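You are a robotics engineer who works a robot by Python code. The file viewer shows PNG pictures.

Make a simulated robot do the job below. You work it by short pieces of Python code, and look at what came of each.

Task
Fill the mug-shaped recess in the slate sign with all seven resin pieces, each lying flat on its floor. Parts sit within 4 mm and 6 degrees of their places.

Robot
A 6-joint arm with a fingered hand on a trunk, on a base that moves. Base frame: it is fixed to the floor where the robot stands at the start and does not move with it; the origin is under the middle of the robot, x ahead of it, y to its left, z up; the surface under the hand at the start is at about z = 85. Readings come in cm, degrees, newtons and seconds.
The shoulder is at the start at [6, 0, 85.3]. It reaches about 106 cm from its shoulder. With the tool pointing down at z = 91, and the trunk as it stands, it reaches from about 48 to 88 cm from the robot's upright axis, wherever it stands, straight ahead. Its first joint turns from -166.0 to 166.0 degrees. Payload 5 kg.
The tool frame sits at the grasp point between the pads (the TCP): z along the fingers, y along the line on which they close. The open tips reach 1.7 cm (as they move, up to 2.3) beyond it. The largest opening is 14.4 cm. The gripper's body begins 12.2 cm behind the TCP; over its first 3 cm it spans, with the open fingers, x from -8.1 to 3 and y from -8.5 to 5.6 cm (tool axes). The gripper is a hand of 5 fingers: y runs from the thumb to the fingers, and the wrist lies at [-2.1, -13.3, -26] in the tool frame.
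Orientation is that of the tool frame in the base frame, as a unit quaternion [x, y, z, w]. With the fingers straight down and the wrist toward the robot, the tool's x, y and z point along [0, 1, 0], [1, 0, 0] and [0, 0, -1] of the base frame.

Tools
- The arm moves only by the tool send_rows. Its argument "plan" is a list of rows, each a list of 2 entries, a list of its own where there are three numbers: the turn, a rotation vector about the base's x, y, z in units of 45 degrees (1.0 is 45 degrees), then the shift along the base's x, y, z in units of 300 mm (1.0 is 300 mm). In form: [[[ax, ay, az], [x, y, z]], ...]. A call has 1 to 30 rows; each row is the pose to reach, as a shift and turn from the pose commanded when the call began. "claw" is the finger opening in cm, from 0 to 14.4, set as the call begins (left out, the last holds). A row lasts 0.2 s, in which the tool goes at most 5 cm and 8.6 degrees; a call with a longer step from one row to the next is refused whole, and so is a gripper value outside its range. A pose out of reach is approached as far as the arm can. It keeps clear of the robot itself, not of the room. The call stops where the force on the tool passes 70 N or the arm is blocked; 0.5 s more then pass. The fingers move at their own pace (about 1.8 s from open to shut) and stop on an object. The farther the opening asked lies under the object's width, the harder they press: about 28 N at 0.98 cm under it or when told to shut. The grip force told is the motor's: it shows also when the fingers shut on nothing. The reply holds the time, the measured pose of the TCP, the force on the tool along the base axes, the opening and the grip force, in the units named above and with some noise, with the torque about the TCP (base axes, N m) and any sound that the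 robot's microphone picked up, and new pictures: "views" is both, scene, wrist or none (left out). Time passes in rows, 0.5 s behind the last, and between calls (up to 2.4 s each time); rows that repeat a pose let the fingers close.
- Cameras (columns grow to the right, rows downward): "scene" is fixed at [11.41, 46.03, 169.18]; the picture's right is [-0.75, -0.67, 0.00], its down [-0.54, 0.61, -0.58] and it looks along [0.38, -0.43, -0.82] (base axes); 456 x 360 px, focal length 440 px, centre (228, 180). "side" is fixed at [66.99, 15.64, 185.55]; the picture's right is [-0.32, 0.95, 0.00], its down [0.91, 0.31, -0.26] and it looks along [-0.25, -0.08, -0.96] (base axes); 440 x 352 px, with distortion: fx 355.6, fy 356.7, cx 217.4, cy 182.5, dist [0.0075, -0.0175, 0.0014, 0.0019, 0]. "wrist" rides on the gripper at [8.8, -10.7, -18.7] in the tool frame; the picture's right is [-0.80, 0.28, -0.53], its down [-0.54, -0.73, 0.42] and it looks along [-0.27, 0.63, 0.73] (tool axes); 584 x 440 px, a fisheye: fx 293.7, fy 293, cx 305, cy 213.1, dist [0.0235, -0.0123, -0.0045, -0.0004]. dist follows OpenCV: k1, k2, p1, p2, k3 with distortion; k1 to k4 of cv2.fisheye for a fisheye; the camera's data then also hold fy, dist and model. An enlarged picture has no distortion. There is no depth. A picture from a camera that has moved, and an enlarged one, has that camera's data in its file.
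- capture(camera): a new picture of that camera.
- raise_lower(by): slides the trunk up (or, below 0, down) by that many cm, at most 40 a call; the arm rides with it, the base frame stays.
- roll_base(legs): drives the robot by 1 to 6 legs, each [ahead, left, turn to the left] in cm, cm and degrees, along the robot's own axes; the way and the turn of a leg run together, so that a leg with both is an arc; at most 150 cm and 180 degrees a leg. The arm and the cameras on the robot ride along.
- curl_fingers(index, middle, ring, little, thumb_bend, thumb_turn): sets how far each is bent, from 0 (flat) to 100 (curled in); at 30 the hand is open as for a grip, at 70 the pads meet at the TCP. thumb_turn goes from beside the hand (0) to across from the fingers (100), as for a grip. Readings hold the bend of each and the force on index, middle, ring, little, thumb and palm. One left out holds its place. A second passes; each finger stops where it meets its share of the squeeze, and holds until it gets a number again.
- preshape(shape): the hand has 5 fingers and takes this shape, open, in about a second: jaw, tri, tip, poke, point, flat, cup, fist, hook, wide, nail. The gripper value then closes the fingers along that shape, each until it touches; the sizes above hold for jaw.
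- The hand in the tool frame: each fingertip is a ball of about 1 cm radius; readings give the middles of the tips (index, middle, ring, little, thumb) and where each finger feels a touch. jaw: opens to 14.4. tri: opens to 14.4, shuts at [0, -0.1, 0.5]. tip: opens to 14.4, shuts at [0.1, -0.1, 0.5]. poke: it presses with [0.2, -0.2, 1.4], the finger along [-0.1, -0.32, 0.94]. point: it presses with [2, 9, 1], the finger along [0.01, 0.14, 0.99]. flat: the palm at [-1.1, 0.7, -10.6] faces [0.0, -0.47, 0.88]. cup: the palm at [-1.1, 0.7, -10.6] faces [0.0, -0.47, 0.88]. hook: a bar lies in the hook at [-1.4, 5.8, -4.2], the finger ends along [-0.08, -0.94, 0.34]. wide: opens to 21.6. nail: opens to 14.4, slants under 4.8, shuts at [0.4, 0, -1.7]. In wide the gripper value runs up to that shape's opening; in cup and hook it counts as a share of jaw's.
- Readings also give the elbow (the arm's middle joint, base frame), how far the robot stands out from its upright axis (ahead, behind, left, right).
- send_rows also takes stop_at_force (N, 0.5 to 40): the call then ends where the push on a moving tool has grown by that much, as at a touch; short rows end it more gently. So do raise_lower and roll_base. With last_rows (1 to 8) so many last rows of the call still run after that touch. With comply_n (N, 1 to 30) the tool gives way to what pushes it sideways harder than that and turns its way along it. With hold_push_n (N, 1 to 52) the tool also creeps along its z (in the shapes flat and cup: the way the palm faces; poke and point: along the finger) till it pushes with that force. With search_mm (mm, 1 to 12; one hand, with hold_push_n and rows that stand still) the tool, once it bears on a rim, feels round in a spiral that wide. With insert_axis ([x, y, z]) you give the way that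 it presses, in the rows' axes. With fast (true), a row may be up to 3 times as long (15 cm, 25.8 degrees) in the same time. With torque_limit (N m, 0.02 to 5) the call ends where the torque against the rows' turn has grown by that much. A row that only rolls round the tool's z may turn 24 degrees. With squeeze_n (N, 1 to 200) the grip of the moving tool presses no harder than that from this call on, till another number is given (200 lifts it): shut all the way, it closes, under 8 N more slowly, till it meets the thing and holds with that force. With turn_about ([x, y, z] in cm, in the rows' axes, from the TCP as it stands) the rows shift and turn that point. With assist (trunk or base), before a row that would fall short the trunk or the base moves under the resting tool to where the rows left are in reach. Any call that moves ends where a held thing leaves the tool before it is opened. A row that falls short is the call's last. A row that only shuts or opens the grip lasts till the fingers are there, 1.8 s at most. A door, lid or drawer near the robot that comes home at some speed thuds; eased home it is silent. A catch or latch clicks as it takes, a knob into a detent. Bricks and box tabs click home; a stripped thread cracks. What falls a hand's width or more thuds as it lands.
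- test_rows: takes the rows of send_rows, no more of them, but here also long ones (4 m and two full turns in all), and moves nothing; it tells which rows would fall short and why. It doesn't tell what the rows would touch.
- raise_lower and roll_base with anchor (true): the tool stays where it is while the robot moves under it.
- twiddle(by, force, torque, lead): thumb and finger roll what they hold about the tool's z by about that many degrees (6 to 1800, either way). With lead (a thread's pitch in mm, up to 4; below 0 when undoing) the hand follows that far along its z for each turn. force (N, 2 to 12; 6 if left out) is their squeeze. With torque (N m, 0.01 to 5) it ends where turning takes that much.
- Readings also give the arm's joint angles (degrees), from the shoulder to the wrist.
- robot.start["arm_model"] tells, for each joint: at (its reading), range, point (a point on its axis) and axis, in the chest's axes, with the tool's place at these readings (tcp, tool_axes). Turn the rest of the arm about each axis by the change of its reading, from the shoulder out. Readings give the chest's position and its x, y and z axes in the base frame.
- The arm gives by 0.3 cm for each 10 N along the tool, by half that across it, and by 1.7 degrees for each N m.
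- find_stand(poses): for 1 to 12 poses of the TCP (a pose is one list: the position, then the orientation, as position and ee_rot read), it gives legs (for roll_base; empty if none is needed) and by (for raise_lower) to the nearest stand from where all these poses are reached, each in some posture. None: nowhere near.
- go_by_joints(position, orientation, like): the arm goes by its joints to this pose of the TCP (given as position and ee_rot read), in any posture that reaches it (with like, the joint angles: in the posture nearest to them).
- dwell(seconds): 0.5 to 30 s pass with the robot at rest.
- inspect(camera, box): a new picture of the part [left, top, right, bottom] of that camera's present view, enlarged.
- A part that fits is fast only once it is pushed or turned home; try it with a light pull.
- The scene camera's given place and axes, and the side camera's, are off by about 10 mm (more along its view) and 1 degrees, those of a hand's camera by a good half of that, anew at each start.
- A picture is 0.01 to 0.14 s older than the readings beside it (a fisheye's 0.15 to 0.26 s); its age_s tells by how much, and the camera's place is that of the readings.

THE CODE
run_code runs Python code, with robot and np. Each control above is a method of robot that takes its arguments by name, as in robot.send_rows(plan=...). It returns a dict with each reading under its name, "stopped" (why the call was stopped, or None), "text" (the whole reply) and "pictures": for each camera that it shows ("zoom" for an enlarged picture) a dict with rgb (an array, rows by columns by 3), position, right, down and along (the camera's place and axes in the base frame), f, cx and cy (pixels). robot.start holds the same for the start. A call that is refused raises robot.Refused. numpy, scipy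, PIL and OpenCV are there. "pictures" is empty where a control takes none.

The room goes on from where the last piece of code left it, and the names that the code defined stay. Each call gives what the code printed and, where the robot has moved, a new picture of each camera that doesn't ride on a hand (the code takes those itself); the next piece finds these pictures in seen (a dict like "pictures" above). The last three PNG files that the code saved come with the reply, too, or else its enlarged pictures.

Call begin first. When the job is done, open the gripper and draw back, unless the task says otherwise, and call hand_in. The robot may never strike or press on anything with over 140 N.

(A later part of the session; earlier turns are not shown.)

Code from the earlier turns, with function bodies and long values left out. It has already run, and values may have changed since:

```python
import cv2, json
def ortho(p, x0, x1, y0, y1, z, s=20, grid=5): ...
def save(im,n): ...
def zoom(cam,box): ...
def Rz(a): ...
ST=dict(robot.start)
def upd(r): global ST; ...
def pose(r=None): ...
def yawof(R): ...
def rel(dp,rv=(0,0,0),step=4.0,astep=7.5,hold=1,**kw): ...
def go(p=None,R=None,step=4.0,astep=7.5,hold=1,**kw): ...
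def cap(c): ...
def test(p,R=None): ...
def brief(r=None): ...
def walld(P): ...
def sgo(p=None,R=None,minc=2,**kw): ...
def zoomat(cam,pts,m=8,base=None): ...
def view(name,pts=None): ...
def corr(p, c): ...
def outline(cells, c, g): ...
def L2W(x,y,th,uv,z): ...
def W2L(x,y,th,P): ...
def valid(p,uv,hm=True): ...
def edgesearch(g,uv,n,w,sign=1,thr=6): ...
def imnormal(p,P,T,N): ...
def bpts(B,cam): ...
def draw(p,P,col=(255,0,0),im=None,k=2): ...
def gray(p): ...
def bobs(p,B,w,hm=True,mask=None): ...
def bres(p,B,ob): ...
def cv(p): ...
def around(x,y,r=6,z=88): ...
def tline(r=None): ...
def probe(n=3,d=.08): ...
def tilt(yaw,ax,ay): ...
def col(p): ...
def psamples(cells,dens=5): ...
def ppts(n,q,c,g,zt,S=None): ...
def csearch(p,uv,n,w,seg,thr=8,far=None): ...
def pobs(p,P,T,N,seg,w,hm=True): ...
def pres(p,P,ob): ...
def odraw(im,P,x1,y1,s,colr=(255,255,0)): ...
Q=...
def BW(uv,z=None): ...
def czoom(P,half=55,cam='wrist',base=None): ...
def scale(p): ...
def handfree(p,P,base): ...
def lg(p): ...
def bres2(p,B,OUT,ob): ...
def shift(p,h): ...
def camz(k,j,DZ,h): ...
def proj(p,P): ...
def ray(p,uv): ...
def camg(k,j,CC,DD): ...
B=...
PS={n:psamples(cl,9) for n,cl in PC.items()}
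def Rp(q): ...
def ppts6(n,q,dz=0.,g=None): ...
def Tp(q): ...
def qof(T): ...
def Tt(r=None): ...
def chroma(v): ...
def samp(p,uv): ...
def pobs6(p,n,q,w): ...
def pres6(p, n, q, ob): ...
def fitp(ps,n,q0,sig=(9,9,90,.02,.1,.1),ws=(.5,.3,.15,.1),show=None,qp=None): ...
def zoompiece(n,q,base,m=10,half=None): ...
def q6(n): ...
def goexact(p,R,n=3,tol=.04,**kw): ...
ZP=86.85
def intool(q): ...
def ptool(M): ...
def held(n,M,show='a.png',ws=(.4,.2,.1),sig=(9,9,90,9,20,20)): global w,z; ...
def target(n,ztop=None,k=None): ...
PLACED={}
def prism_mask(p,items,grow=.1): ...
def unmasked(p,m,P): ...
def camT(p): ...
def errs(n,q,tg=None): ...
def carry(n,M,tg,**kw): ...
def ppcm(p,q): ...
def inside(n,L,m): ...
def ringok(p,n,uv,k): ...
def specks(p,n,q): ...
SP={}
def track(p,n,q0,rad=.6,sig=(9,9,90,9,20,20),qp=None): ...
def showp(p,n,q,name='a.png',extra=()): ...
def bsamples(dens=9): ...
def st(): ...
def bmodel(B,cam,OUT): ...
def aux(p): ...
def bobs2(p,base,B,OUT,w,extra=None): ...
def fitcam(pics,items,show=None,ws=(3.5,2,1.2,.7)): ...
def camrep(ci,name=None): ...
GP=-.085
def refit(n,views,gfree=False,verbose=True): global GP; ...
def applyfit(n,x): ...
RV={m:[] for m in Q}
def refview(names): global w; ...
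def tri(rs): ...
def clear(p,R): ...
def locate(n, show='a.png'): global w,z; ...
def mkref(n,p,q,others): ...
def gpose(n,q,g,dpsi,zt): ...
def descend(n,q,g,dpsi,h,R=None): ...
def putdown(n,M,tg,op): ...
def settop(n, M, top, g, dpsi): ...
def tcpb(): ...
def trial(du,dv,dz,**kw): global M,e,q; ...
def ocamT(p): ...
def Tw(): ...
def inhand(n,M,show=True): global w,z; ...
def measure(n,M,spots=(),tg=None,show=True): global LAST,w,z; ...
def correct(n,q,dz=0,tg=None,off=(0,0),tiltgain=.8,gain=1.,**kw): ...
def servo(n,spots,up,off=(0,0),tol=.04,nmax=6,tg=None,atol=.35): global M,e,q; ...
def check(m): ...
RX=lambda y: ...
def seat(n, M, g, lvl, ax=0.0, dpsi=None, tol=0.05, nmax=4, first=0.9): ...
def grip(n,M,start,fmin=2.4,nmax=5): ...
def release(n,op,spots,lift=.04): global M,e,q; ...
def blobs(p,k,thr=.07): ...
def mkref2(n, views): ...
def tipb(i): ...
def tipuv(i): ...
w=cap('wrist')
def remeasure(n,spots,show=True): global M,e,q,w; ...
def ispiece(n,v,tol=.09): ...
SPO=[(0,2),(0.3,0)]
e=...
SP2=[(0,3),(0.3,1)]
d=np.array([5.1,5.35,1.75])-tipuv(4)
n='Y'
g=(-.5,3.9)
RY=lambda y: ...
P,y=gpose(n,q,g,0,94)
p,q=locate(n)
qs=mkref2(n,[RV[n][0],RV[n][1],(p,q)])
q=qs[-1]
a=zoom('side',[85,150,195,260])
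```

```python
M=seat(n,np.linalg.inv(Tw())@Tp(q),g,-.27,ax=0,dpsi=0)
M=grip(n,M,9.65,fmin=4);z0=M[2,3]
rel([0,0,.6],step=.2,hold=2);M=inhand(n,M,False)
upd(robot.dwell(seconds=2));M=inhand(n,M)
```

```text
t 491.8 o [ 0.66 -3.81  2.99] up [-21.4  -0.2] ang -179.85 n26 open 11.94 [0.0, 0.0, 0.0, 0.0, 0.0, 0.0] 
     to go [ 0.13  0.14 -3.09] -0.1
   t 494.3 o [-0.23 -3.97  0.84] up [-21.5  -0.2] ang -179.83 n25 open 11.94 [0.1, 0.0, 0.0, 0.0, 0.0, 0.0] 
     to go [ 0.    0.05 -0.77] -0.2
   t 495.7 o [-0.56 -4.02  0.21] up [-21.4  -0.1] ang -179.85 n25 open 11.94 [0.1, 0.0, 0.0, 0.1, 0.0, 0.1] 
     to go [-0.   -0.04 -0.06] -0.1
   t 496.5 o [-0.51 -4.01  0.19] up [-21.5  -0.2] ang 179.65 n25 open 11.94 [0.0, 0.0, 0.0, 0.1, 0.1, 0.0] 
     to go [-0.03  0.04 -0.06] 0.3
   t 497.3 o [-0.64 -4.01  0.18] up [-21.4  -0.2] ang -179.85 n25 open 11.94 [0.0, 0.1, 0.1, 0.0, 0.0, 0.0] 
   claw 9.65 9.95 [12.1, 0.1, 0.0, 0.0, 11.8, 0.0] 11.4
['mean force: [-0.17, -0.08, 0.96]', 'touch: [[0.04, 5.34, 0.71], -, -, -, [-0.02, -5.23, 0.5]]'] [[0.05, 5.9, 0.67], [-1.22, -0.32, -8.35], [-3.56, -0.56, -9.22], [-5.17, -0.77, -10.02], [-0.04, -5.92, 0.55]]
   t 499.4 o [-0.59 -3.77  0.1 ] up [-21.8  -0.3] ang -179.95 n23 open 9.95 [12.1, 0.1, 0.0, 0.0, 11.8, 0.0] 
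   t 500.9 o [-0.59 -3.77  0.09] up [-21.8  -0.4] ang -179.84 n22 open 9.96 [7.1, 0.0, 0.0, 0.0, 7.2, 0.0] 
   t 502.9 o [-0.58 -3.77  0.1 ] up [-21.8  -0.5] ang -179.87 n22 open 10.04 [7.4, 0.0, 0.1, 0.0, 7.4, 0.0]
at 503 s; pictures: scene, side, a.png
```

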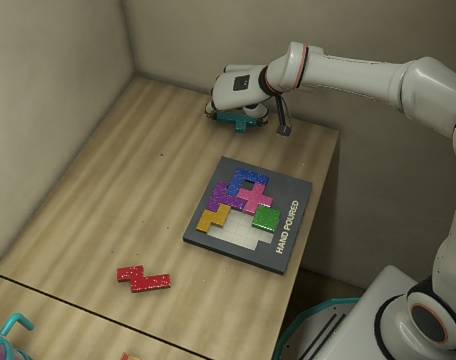

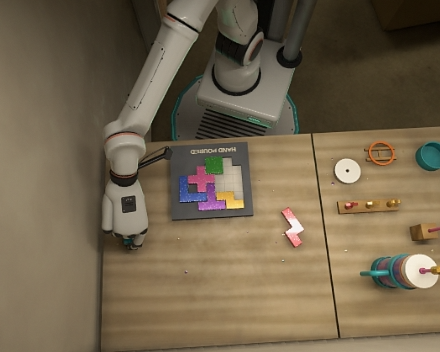

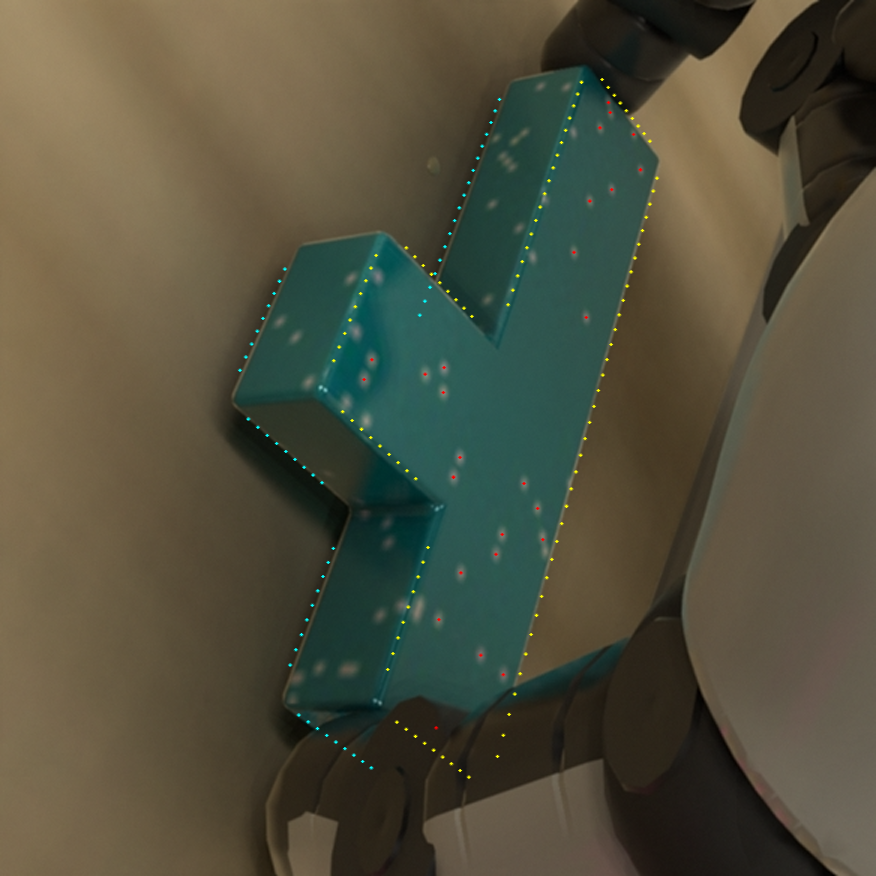

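```python
rel([0,0,1.5],step=.5,hold=0);rel([-.3,2,1.5],step=.8,hold=0)
carry(n,M,np.r_[60,8,40,ZP+3.6,0,0],step=1.5,astep=4,hold=0)
carry(n,M,np.r_[62,14,100,ZP+2,0,0],step=1.5,astep=4);M=inhand(n,M,False);print(ST['joint angles'])
carry(n,M,np.r_[62,14,100,ZP+.5,0,0],step=.8,hold=1)
rel([0,0,-1.0],step=.1,hold=0,stop_at_force=2.5);st()
rel([0,0,0],claw=11.4,hold=3);M=inhand(n,M,False);q=qof(Tw()@M);Q[n]=q[:3].tolist();print('   down',q)
rel([0,0,2],step=.5,hold=0);rel([0,0,4],step=1.5)
sgo([67,24,93],95,step=3,hold=1);upd(robot.preshape(shape='tri'));rel([0,0,0],claw=6.8,hold=3);ims=refview('Y')
g=(-1.3,3.2);P,y=gpose(n,q,g,-90,94)
sgo(P,y,hold=0);P[2]=89.6;sgo(P,y,step=1.5,hold=3);brief()
p,q=locate(n)
vw=[(p,q)]+[(zz,track(zz,n,qq)[0]) for zz,qq in RV[n]];x,qs=refit(n,vw);applyfit(n,x);q=qs[0]
if ims: save(ims[0],'b.png')
```

```text
t 513.3 o [-0.56 -3.78  0.12] up [-22.   -0.3] ang -179.91 n21 open 9.93 [8.7, 0.0, 0.0, 0.1, 8.6, 0.0] 
[-3.2, 20.4, 0.0, 93.5, 28.0, 69.5, -146.5]
    [60.88, 17.65, 86.61] open 9.75 [7.7, 0.0, 0.0, 0.0, 5.8, 0.0] [] STOP
   t 518.5 o [-0.55 -3.74  0.17] up [-21.8  -0.6] ang -179.49 n25 open 11.17 [0.1, 0.0, 0.0, 0.0, 0.0, 0.0] 
   down [61.96 14.24 99.71 86.86  0.04  0.01]
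Y [62.1  13.9  99.83 86.85 -0.   -0.  ] 99 46
t 529.5 p [60.23 17.24 89.63] yaw 9.8 z [-0.005, -0.006, -1.0] F [-0.2, 0.2, 0.4] open 6.78 gf 0.1 ff [0.0, 0.0, 0.1, 0.1, 0.0, 0.0] stop None ['mean force: [0.41, -0.29, -0.44]', "joints allow a turn about the tool's z of: [130.0, 0.0]"]
Y specks [62.02 13.97 99.44 86.82  0.22  0.34] 26 / 26 med 0.002
   [(0, 7, 0.15), (2, 8, -0.05), (3, 35, -0.0)]
   [(0, 7, -0.3), (2, 6, -0.32), (3, 35, 0.07), (4, 9, -0.12)]
   [(3, 35, 0.04), (4, 9, 0.15), (6, 9, -0.13)]
   [(3, 35, -0.46), (4, 9, 0.05), (6, 9, -0.0), (7, 7, 0.77)]
  refit [0.008, -0.007, 0.015, -0.085, -0.053] sd [0.004, 0.005, 0.042, 0.001, 0.085]
at 530 s; pictures: scene, side, a.png, b.png
```

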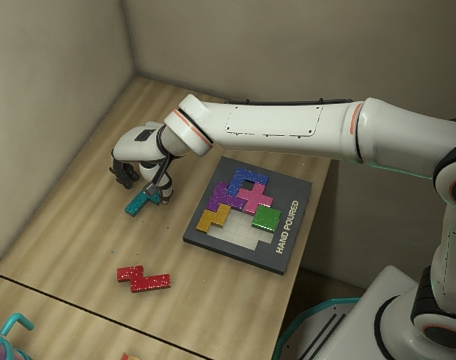

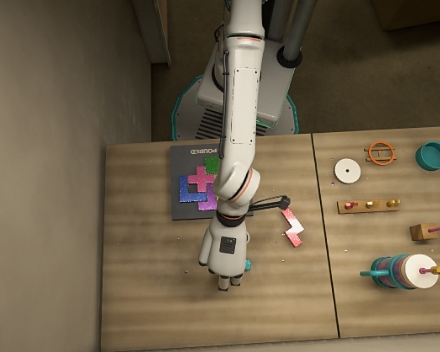

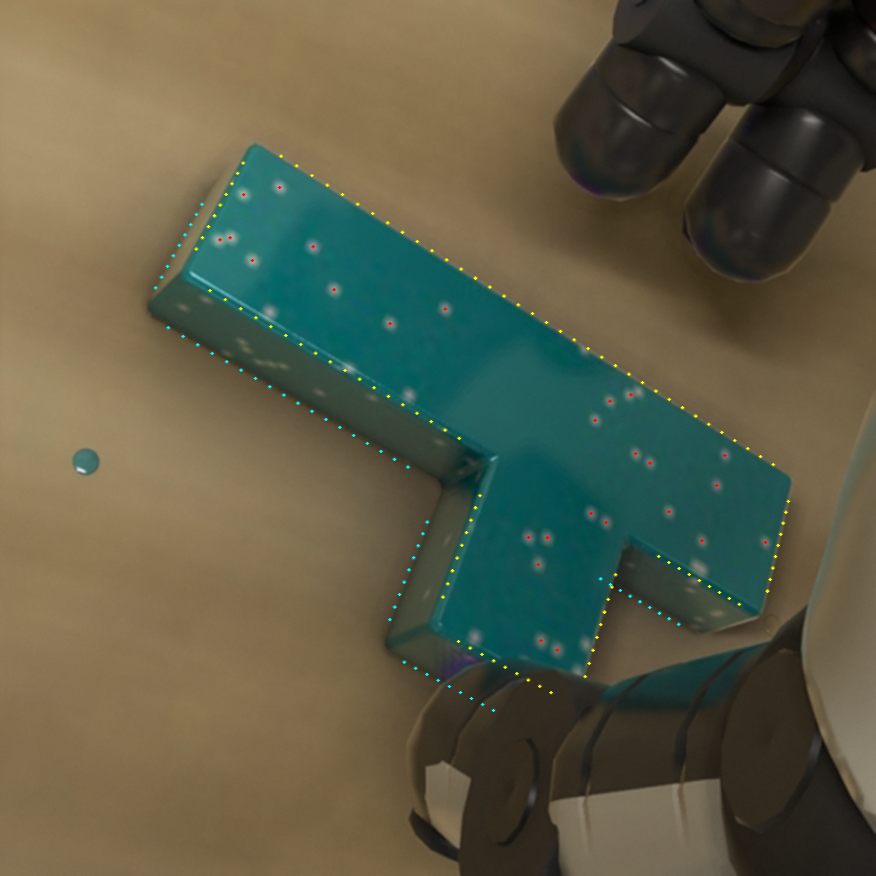

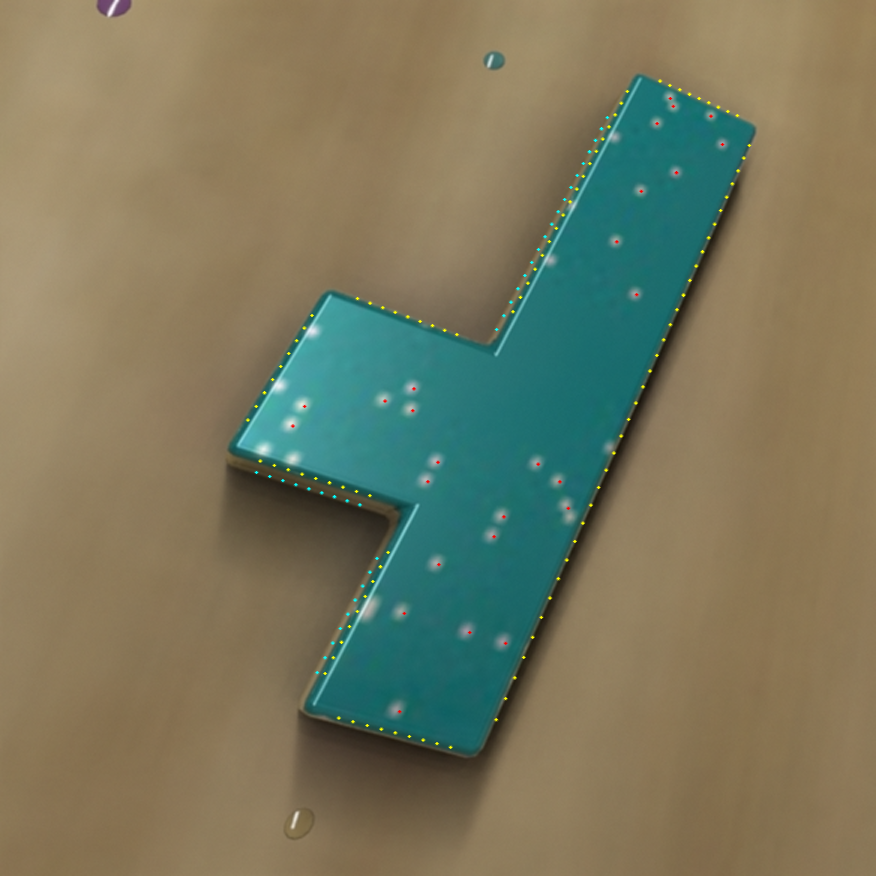

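```python
M=seat(n,np.linalg.inv(Tw())@Tp(q),g,-.22,dpsi=-90)
M=grip(n,M,4.55,fmin=2.4);z0=M[2,3]
rel([0,0,.6],step=.2,hold=2);M=inhand(n,M,False);assert M[2,3]<z0+.15
rel([0,0,4],step=.8,hold=0)
carry(n,M,target(n,91.6),step=1.5,astep=4);carry(n,M,target(n,90.3),step=.6,hold=3);st();print(ST['joint angles'])
SPY=[(0.3,0),(3,-1.5)]
M,q,e=measure(n,M,SPY,show=False)
print(servo(n,SPY,1.75,off=(.03,.04),tol=.06));showp(LAST['pz'],n,q);camrep(LAST['ci'],'b.png')
```

```text
t 529.5 o [-3.45  1.27  2.8 ] up [-0.5  0. ] ang 90.40 n26 open 6.78 [0.0, 0.0, 0.1, 0.1, 0.0, 0.0] 
     to go [ 0.13 -0.24 -2.81] -0.4
   t 531.7 o [-3.24  1.24  0.8 ] up [-0.5 -0.2] ang 89.81 n26 open 6.78 [0.0, 0.0, 0.0, 0.0, 0.1, 0.1] 
     to go [ 0.03 -0.04 -0.82] 0.2
   t 533.1 o [-3.21  1.21 -0.05] up [-0.6 -0.2] ang 89.80 n25 open 6.78 [0.3, 0.0, 0.1, 0.0, 0.1, 0.1] 
     to go [ 0.01 -0.01  0.04] 0.2
   claw 4.55 4.93 [3.9, 3.9, 0.0, 0.0, 7.5, 0.0] 11.6
['mean force: [0.16, 0.08, 0.02]', 'touch: [[1.2, 2.62, 0.43], [-1.16, 2.68, 0.51], -, -, [0.05, -2.47, 0.35]]'] [[1.26, 3.4, 0.54], [-1.14, 3.53, 0.55], [-3.56, -0.73, -9.33], [-5.2, -0.78, -10.05], [0.16, -3.25, 0.35]]
   t 535.2 o [-3.19  1.43 -0.05] up [-0.5  0.1] ang 89.78 n24 open 4.93 [3.9, 3.9, 0.0, 0.0, 7.5, 0.0] 
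   t 536.7 o [-3.2   1.39  0.03] up [-1.5 -0.3] ang 89.94 n23 open 4.74 [3.3, 3.4, 0.0, 0.1, 6.4, 0.0] 
    [40.58, 11.41, 90.22] open 4.69 [3.3, 3.4, 0.0, 0.0, 6.6, 0.0] ['mean force: [-0.2, 0.03, -0.82]'] 
[0.2, 6.4, 0.0, 107.9, 4.1, 98.4, -152.8]
Y: du 0.143 dv -0.075 dth 0.40 up 1.97 tilt [-0.4 -1.4] | o [-3.16  1.31  0.05] up [-0.   0.5] ang 89.95 n22 | cam n244 med0.29 off [-0.05 -0.06 -0.1   0.02] | [3.3, 3.4, 0.0, 0.0, 6.6, 0.0]
Y: du -0.002 dv 0.117 dth -0.42 up 1.71 tilt [ 0.2 -1.6] | o [-3.18  1.31  0.02] up [0.9 0.7] ang 90.26 n21 | cam n244 med0.27 off [-0.02 -0.08 -0.04 -0.09] | [2.1, 2.0, 0.0, 0.0, 4.1, 0.1]
Y: du 0.008 dv 0.025 dth -0.27 up 1.77 tilt [-0.2 -0.5] | o [-3.18  1.33  0.02] up [0.9 0.7] ang 90.11 n23 | cam n244 med0.32 off [ 0.17 -0.13 -0.11 -0.04] | [2.3, 2.4, 0.0, 0.1, 4.6, 0.0]
True
   1.0 [(0, 9, 0.26, 0.26), (2, 9, 0.28, 0.28), (4, 77, 0.04, 0.08)]
   3.8 [(0, 3, 0.01, 0.01), (2, 1, -0.19, 0.19), (4, 15, 0.03, 0.05), (5, 35, -0.07, 0.18)]
   4.2 [(0, 9, 0.06, 0.06), (2, 9, -0.33, 0.33), (4, 23, -0.05, 0.1), (5, 28, 0.15, 0.15)]
   2.7 [(4, 26, 0.02, 0.09)]
at 548 s; pictures: scene, side, a.png, b.png
```

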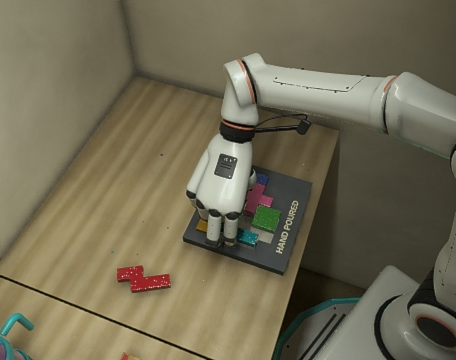

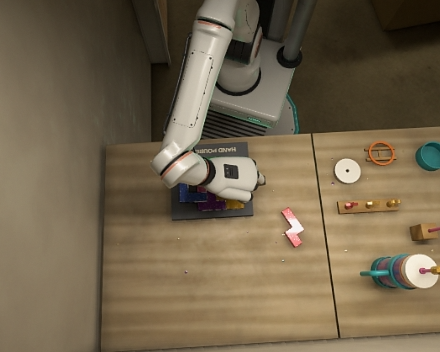

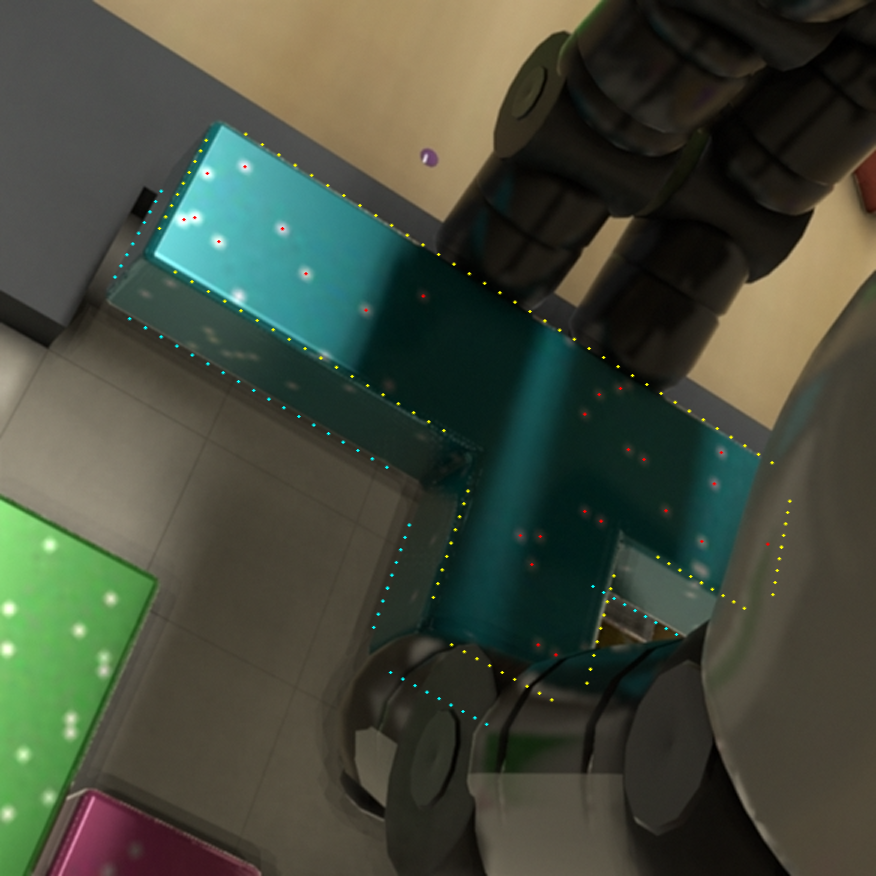

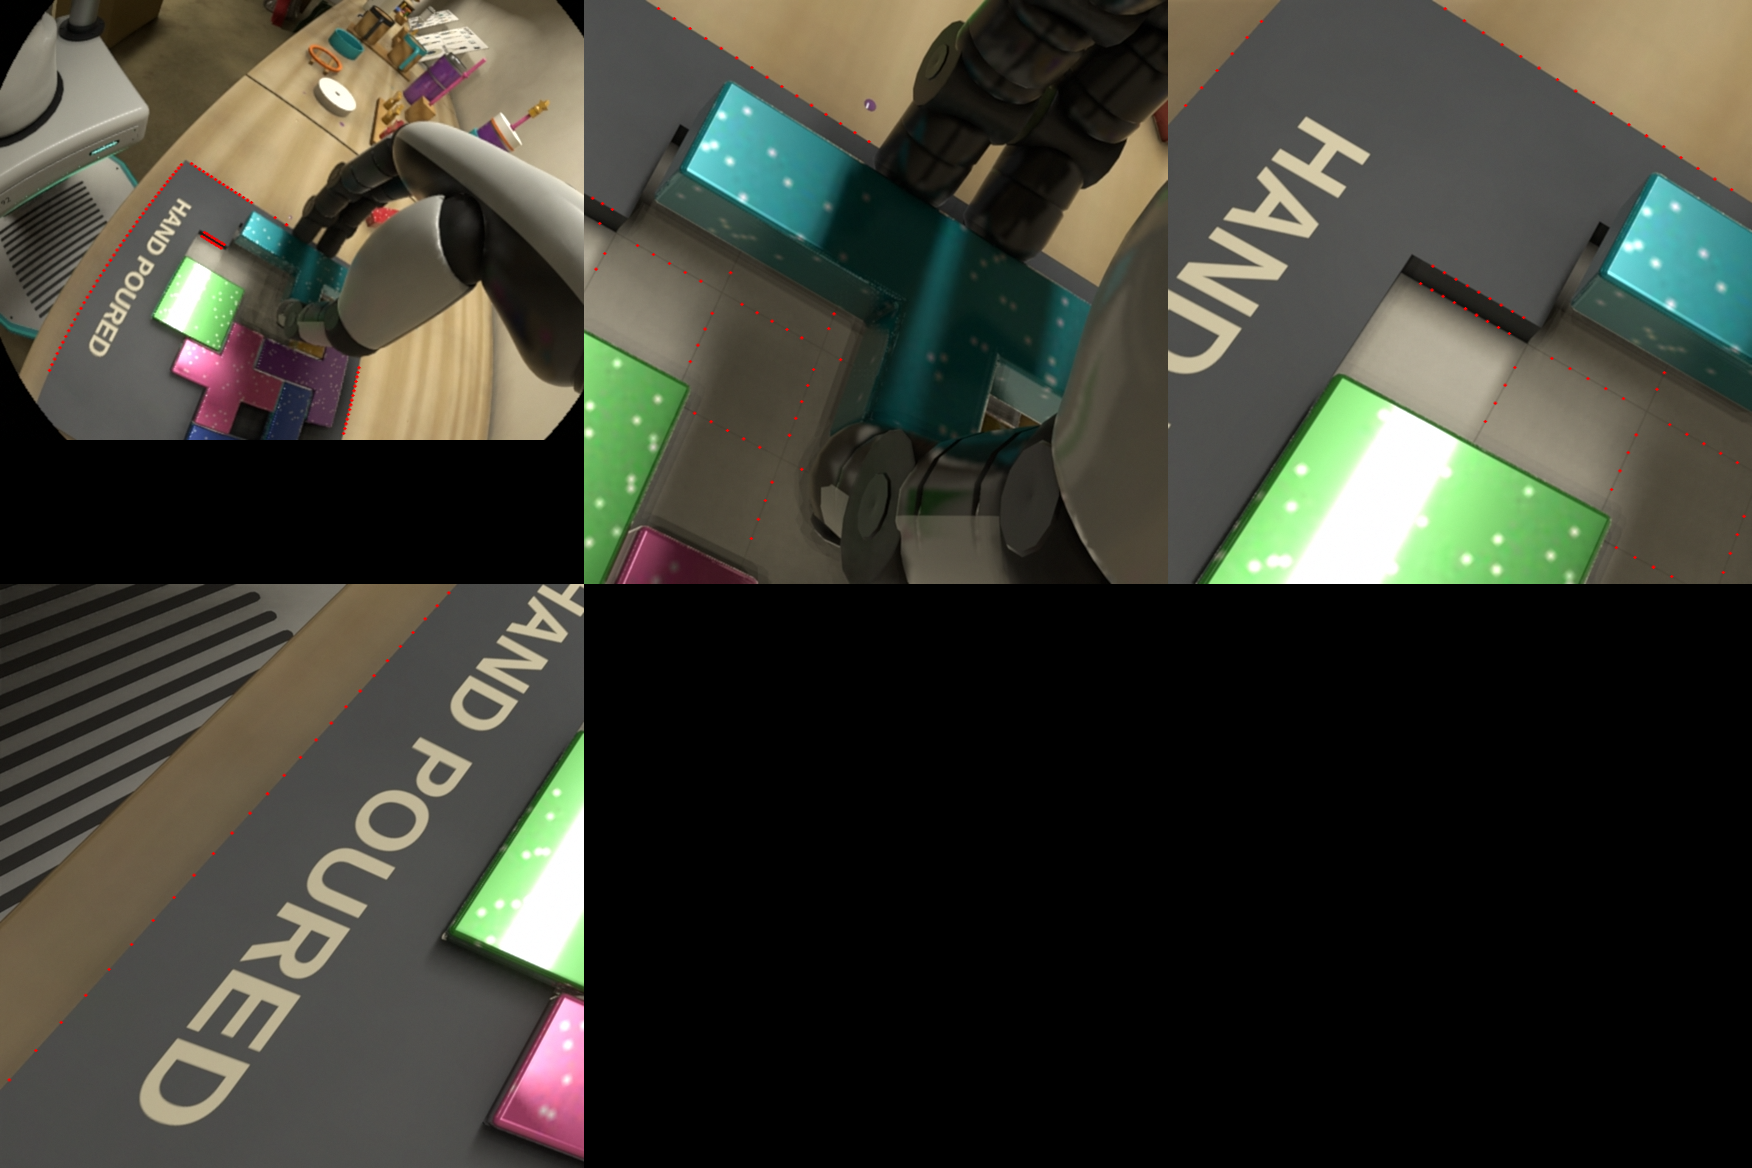

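```python
ok=servo(n,SPY,1.25,off=(.04,.04),tol=.07,atol=.6,nmax=2);print(ok)
if not ST['stopped']: ok=servo(n,SPY,.95,off=(.04,.04),tol=.06,atol=.5,nmax=4);print(ok)
if not ST['stopped']:
    correct(n,q,dz=-.35,off=(.04,.04),tiltgain=0,gain=.6,stop_at_force=2);st();print(tline());M,q,e=measure(n,M,SPY,show=False)
showp(LAST['pz'],n,q)
```

```text
Y: du 0.059 dv 0.069 dth 0.23 up 1.23 tilt [ 0.3 -0.1] | o [-3.18  1.32  0.01] up [0.9 0.7] ang 90.10 n23 | cam n230 med0.24 off [ 0.06  0.   -0.01 -0.01] | [2.3, 2.4, 0.0, 0.1, 4.8, 0.0]
True
Y: du 0.002 dv 0.073 dth 0.20 up 1.03 tilt [-0.1  0.2] | o [-3.18  1.32  0.01] up [0.9 0.7] ang 90.12 n23 | cam n228 med0.27 off [ 0.05 -0.03 -0.02 -0.02] | [2.3, 2.3, 0.0, 0.0, 4.7, 0.0]
Y: du 0.025 dv 0.038 dth -0.29 up 0.96 tilt [ 0.2 -0.1] | o [-3.18  1.32  0.01] up [0.9 0.7] ang 90.11 n23 | cam n235 med0.24 off [ 0.02  0.02 -0.13 -0.03] | [2.1, 2.3, 0.0, 0.0, 4.6, 0.0]
True
    [40.6, 11.46, 88.91] open 4.68 [2.2, 2.3, 0.1, 0.1, 4.6, 0.0] ['mean force: [-0.35, -0.16, -0.72]'] 
['mean force: [-0.35, -0.16, -0.72]', 'touch: [[1.19, 2.61, 0.58], [-1.24, 2.53, 0.45], -, -, [0.1, -2.54, 0.36]]']
Y: du 0.076 dv 0.026 dth -0.27 up 0.59 tilt [ 0.1 -0.1] | o [-3.18  1.32  0.01] up [0.9 0.7] ang 90.10 n22 | cam n211 med0.20 off [ 0.05 -0.1  -0.09  0.02] | [2.2, 2.3, 0.1, 0.1, 4.6, 0.0]
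at 554 s; pictures: scene, side, a.png
```

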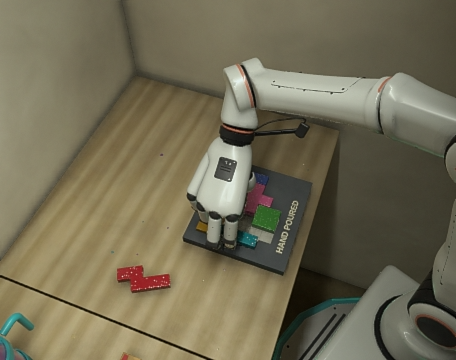

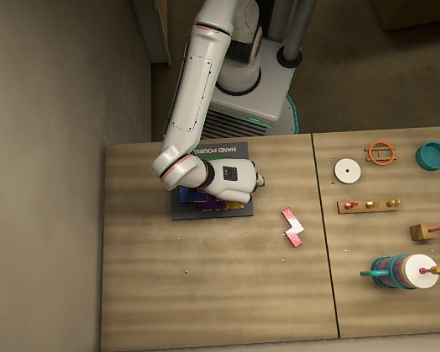

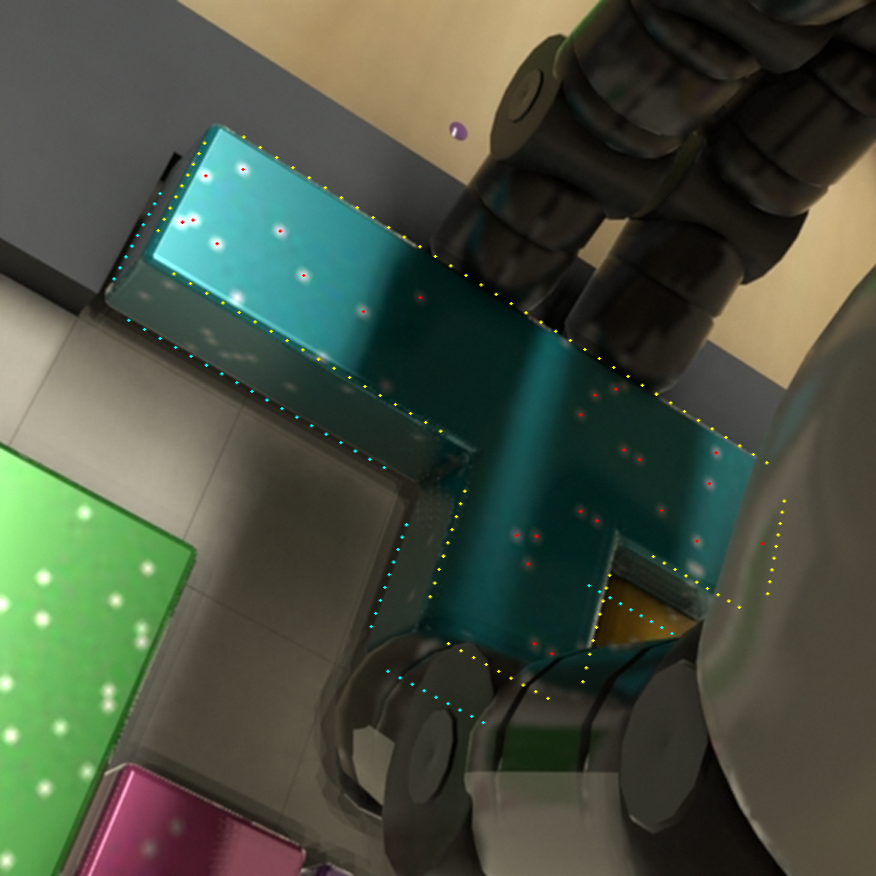

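```python
correct(n,q,dz=0,off=(-.07,.05),tiltgain=0,stop_at_force=2.5);st();M,q,e=measure(n,M,SPY,show=False)
assert e[3]<.72
release(n,5.7,SPY,lift=0)
```

```text
[40.7, 11.59, 88.86] open 4.66 [4.3, 2.2, 0.0, 0.0, 5.0, 0.0] ['mean force: [0.17, -0.44, 0.91]'] 
Y: du -0.017 dv 0.052 dth 0.44 up 0.58 tilt [0.2 0.2] | o [-3.18  1.32  0.01] up [0.8 0.7] ang 89.92 n24 | cam n212 med0.16 off [ 0.05 -0.05 -0.08  0.  ] | [4.3, 2.2, 0.0, 0.0, 5.0, 0.0]
    [40.65, 11.62, 88.85] open 5.63 [0.3, 0.5, 0.1, 0.0, 0.0, 0.0] ['mean force: [0.39, -0.25, 1.2]'] 
Y: du -0.001 dv 0.018 dth -0.46 up -0.03 tilt [-0.2  0.1] | o [-3.2   1.2   0.62] up [0.6 0.9] ang 90.82 n23 | cam n204 med0.18 off [ 0.02 -0.04 -0.06  0.04] | [0.3, 0.5, 0.1, 0.0, 0.0, 0.0]
at 557 s; pictures: scene, side, a.png
```

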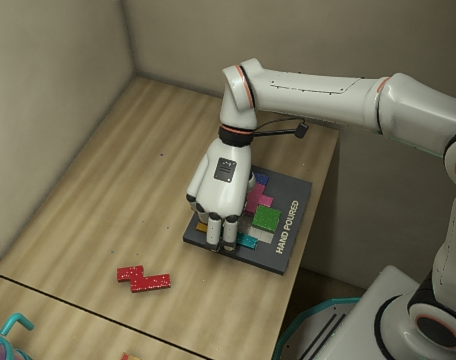

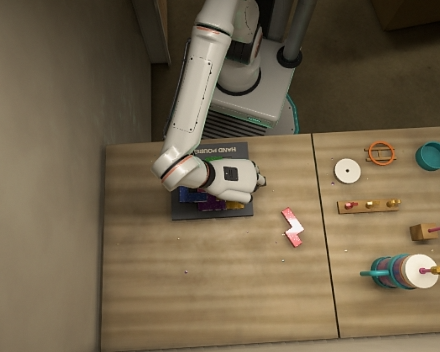

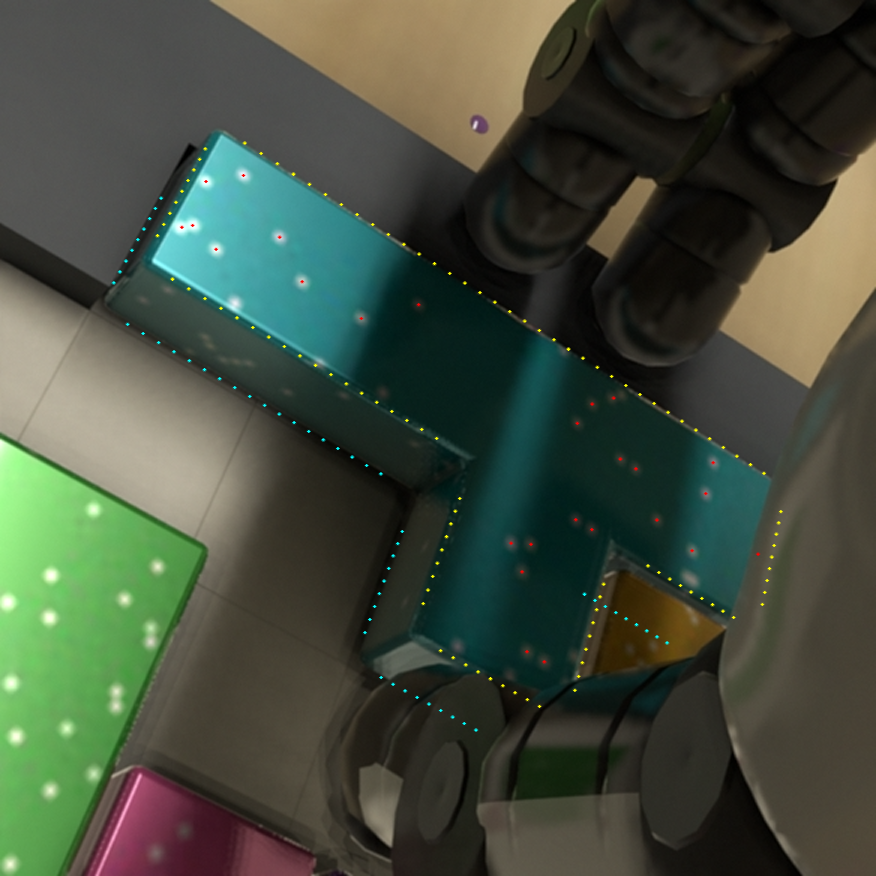

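```python
rel([0,0,.35],hold=0);rel([0,0,0],L2W(0,0,B[2],[0,6],0)[0],astep=2,hold=2);remeasure(n,SPY,False);print('thumb',tipuv(4),'index',tipuv(0))
d=np.array([5.05,7.05,1.75])-tipuv(4);rel(L2W(0,0,B[2],d[:2],d[2])[0],step=.1,hold=1,stop_at_force=2.5);st();remeasure(n,SPY,False);print('thumb',tipuv(4),'index',tipuv(0))
if not ST['stopped']:
  for i in range(4):
    rel(L2W(0,0,B[2],[-.3 if i==0 else -.13,.02],0)[0],step=.05,hold=1,stop_at_force=2.5);st();stp=ST['stopped'];ff=ST['finger forces'][4];remeasure(n,SPY);print(tipuv(4))
    if e[0]<-.08 or stp or ff>1.3: break
```

```text
Y: du -0.015 dv 0.017 dth -0.43 up -0.04 tilt [-0.2  0.1] | o [-3.18  1.08  1.11] up [0.5 6.6] ang 90.97 n25 | cam n213 med0.22 off [-0.08  0.01  0.01  0.12] | [0.0, 0.0, 0.0, 0.0, 0.0, 0.0]
thumb [5.2  7.28 2.02] index [-2.5   6.03  2.73]
    [40.34, 11.67, 88.99] open 5.52 [0.0, 0.0, 0.1, 0.1, 0.0, 0.0] [] 
Y: du -0.010 dv 0.020 dth -0.46 up -0.03 tilt [-0.2  0.1] | o [-3.37  0.99  0.87] up [0.7 6.6] ang 90.97 n23 | cam n203 med0.19 off [ 0.12 -0.13  0.06  0.03] | [0.0, 0.0, 0.1, 0.1, 0.0, 0.0]
thumb [5.09 7.09 1.81] index [-2.61  5.85  2.52]
    [40.26, 11.91, 88.9] open 5.76 [0.0, 0.0, 0.0, 0.1, 0.8, 0.1] [] 
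Y: du -0.084 dv 0.006 dth 0.09 up -0.04 tilt [-0.2  0. ] | o [-3.43  0.77  0.74] up [0.7 6.6] ang 90.41 n22 | cam n202 med0.18 off [ 0.09  0.02 -0.05  0.02] | [0.0, 0.0, 0.0, 0.1, 0.8, 0.1]
[4.81 7.01 1.83]
at 562 s; pictures: scene, side, a.png
```

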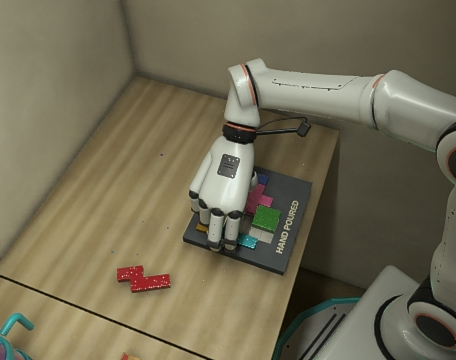

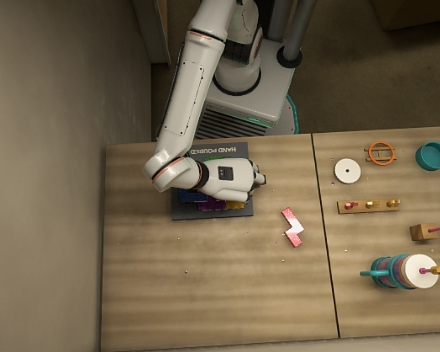

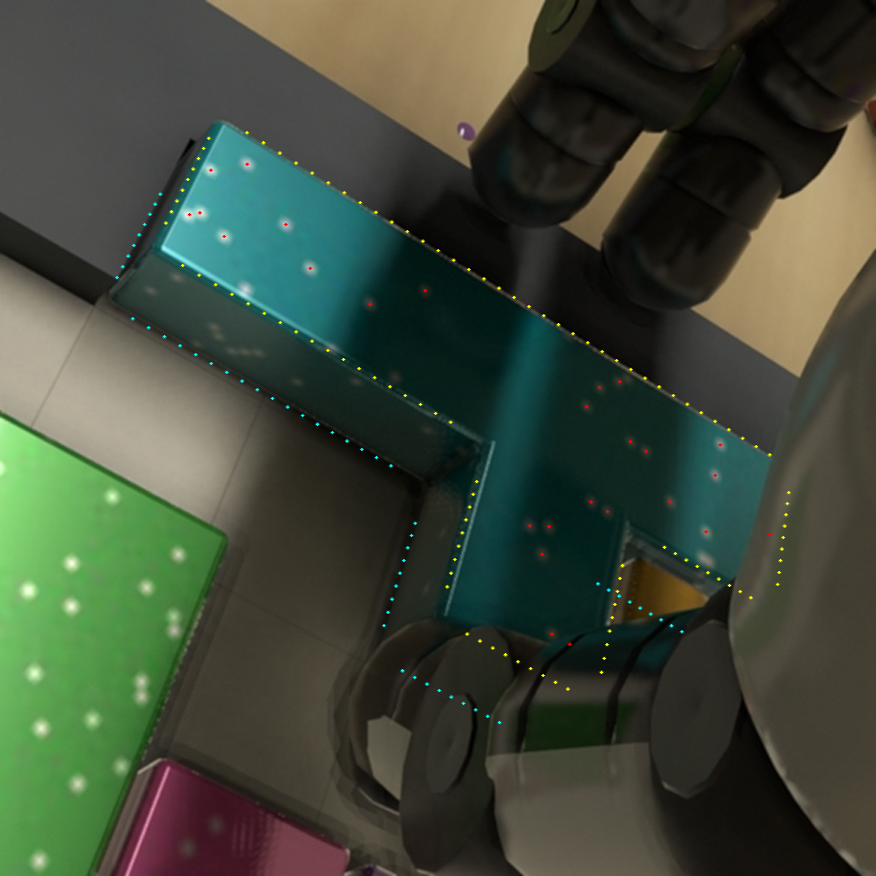

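```python
rel(L2W(0,0,B[2],[.35,0],0)[0],step=.15,hold=0);rel([0,0,2.0],step=.4,hold=0);rel([0,0,4],step=1.5,hold=2);remeasure(n,SPY,False);PLACED['Y']=q
def survey(show='b.png'):
    global w
    w=cap('wrist');zs={m:zoompiece(m,PLACED[m],w,14) for m in PLACED}
    d,ci=fitcam([w]+list(zs.values())+[czoom(BW(s_),60,base=w) for s_ in ((-1,-1),(6,0))],list(PLACED.items()));ims=[];out={}
    for m,p in zip(zs,ci['ps'][1:]):
        q_,inf=track(p,m,PLACED[m]);e_=errs(m,q_);print('%s du %.2f dv %.2f dth %.2f up %.2f tilt %s n%d'%(m,*e_,np.round(q_[4:],1),inf['n']));out[m]=q_
    print('cam',d,ci['n'],ci['med'])
    P=BW([[-1.5,-1],[7.5,-1],[-1.5,6.3],[7.5,6.3]]);im=ortho(ci['ps'][0],27,57,-11,21,B[5]+.8,28,grid=0);save(im,show);return out
sgo([54,8,96],60,claw=6.8,step=3,hold=3);out=survey()
n='N';g=(1.3,4.63);q=q6(n);P,y=gpose(n,q,g,90,94)
sgo(P,100,hold=0,step=3);sgo(P,y,hold=0);P[2]=89.6;sgo(P,y,step=1,hold=3,stop_at_force=4);brief();print(ST['joint angles'])
p,q=locate(n)
vw=[(p,q)]+[(zz,track(zz,n,qq)[0]) for zz,qq in RV[n]];x,qs=refit(n,vw);applyfit(n,x);q=qs[0]
```

```text
Y: du -0.084 dv 0.007 dth 0.11 up -0.04 tilt [-0.1  0.2] | o [-3.46  0.48  6.75] up [0.5 6.5] ang 90.40 n23 | cam n282 med0.18 off [ 0.05 -0.08 -0.06  0.07] | [0.1, 0.0, 0.0, 0.1, 0.0, 0.0]
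T du 0.06 dv 0.06 dth 0.45 up -0.03 tilt [-0.1 -0. ] n45
V du 0.04 dv -0.02 dth -0.14 up -0.00 tilt [-0.3 -0.2] n38
X du 0.04 dv -0.05 dth 0.14 up 0.16 tilt [0.8 0.7] n18
S du 0.07 dv 0.05 dth -0.02 up 0.05 tilt [-0.1  0.1] n26
O du 0.07 dv -0.04 dth -0.06 up -0.04 tilt [ 0.1 -0.1] n35
Y du -0.07 dv -0.01 dth 0.16 up -0.05 tilt [-0.4  0.3] n23
cam [ 0.14  0.18  0.07 -0.13 -0.19  0.02] 481 0.2866969395686564
t 574.4 p [47.21 31.27 89.6 ] yaw 140.8 z [0.002, -0.008, -1.0] F [0.0, -0.7, -0.1] open 6.6 gf 0.1 ff [0.0, 0.0, 0.0, 0.0, 0.1, 0.0] stop None ['mean force: [0.13, 0.49, -0.2]', "joints allow a turn about the tool's z of: [100.0, -10.0]"]
[-22.6, 33.8, 0.0, 71.0, -6.4, 115.2, -159.4]
N specks [43.32 28.64 50.85 86.77 -0.13 -0.32] 22 / 28 med 0.001
   [(4, 3, -0.06), (5, 9, 0.25), (6, 9, 0.13), (7, 24, 0.13)]
   [(4, 8, 0.04), (5, 9, -0.06), (6, 9, 0.06), (7, 27, -0.13)]
   [(1, 18, 0.01), (3, 18, 0.02), (4, 8, -0.09), (6, 9, 0.01)]
   [(0, 9, 0.09), (1, 10, -0.29), (2, 4, 0.99), (3, 15, -0.03), (4, 9, -0.82)]
  refit [0.002, 0.032, -0.108, -0.074, 0.418] sd [0.004, 0.007, 0.045, 0.003, 0.135]
at 574 s; pictures: scene, side, b.png, a.png
```

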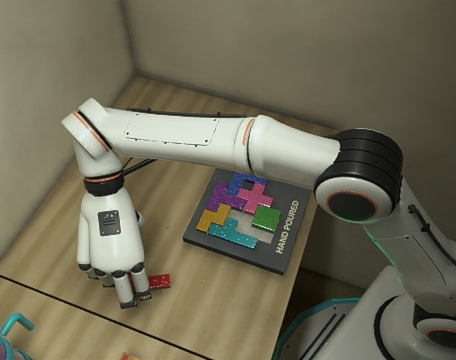

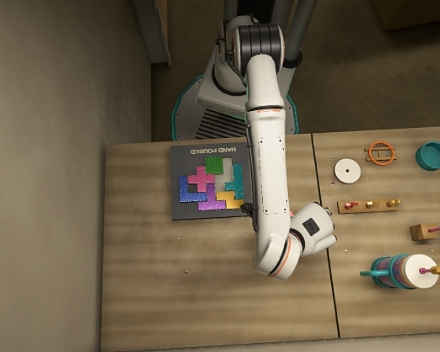

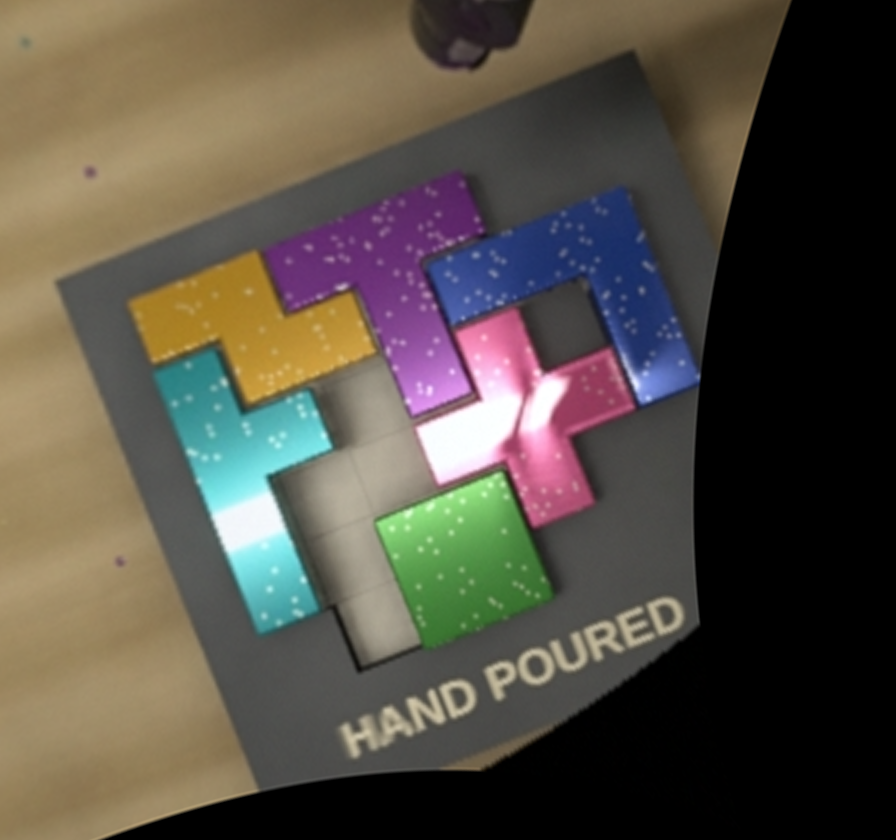

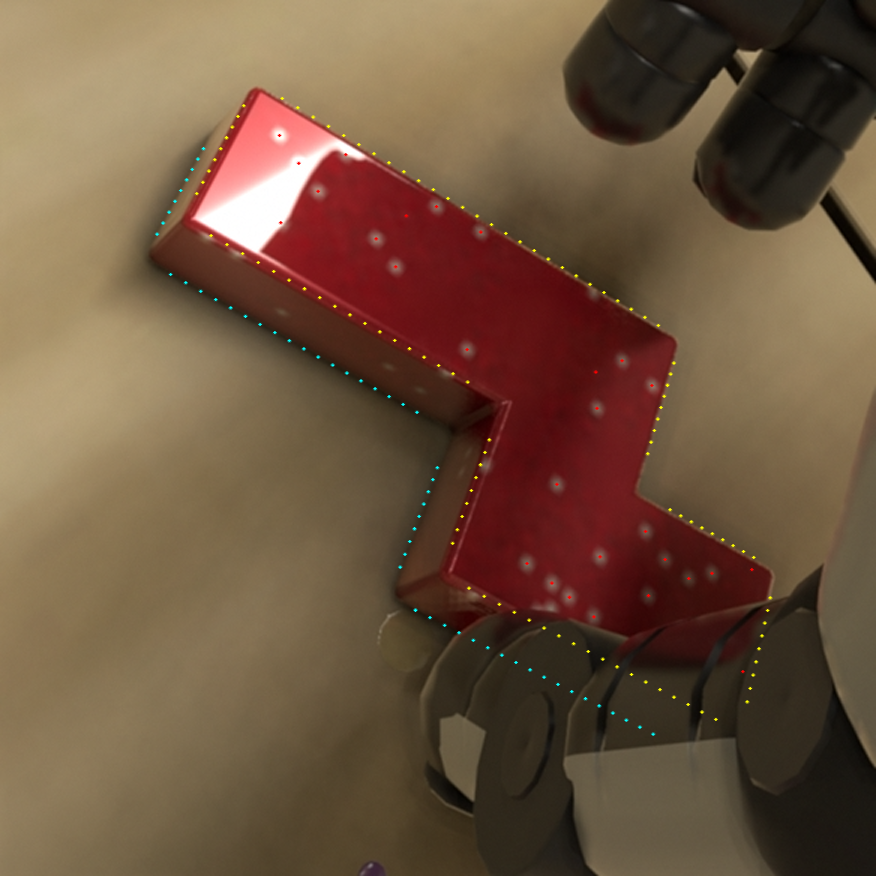

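```python
def refit2(n,views,z0=86.87):
    x=np.zeros(4)
    def qq(p,q,x):
        D_=np.eye(4);D_[:3,:3]=Rz(x[2]);D_[:2,3]=x[:2];T=Tp(q)@D_;o=np.array(p['position']);T[:3,3]=o+(T[:3,3]-o)*(1+x[3]/100);return qof(T)
    for w_ in (.2,.12,.1):
        ob=[pobs6(p,n,qq(p,q,x),max(2,round(w_*ppcm(p,q)*4)/4)) for p,q in views]
        for o in ob: o['ok']&=o['sl']<-.1
        def f(x): return np.concatenate([pres6(p,n,qq(p,q,x),o)/ppcm(p,q)/.02 for (p,q),o in zip(views,ob)])
        def fz(x): return (np.mean([qq(p,q,x)[3] for p,q in views])-z0)/.04
        for it in range(8):
            r=f(x);J=np.stack([(f(x+1e-4*e_)-r)/1e-4 for e_ in np.eye(4)],1);wt=.25/(1+r**2);jz=np.array([(fz(x+1e-4*e_)-fz(x))/1e-4 for e_ in np.eye(4)])
            x=x-np.linalg.solve(J.T@(J*wt[:,None])+np.outer(jz,jz),J.T@(wt*r)+jz*fz(x))
    for (p,q),o in zip(views,ob):
        r=pres6(p,n,qq(p,q,x),o)/ppcm(p,q);seg=PS[n][o['ok'],4]
        print('  ',round(qq(p,q,x)[3],2),[(int(s_),int((seg==s_).sum()),round(float(np.median(r[seg==s_]))*10,2)) for s_ in np.unique(seg)])
    print(np.round(x,3).tolist());return np.array([x[0],x[1],x[2],GP,x[3]]),[qq(p,q,x) for p,q in views]
print(GP)
vw=[(zz,track(zz,n,qq)[0]) for zz,qq in [(p,q)]+RV[n]];x,qs=refit2(n,vw);applyfit(n,x);q=qs[0]
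M=seat(n,np.linalg.inv(Tw())@Tp(q),g,-.21,dpsi=90)
```

```text
-0.085
   86.77 [(4, 3, 0.0), (5, 9, 0.13), (6, 9, 0.1), (7, 25, 0.09)]
   86.92 [(4, 8, 0.1), (6, 9, 0.03), (7, 27, -0.19)]
   86.83 [(1, 18, -0.06), (3, 18, 0.04), (4, 8, -0.03), (6, 9, -0.03)]
   86.9 [(0, 9, 0.18), (1, 10, -0.34), (2, 2, 0.84), (3, 15, 0.02)]
[0.002, -0.017, 0.034, -0.391]
   t 574.4 o [4.44 1.33 2.69] up [ 0.3 -0.1] ang -90.10 n22 open 6.6 [0.0, 0.0, 0.0, 0.0, 0.1, 0.0] 
     to go [ 0.02  0.22 -2.69] 0.1
   t 576.6 o [4.63 1.16 0.91] up [ 0.4 -0.1] ang -90.06 n23 open 6.6 [0.1, 0.0, 0.0, 0.1, 0.0, 0.0] 
     to go [ 0.03 -0.02 -0.9 ] 0.1
   t 578.0 o [ 4.63  1.17 -0.01] up [ 0.2 -0.1] ang -90.18 n24 open 6.6 [0.0, 0.0, 0.0, 0.0, 0.0, 0.0] 
     to go [0.01 0.   0.02] 0.2
at 578 s; pictures: scene, side, 1223_zoom.png, 1227_zoom.png, 1231_zoom.png
```

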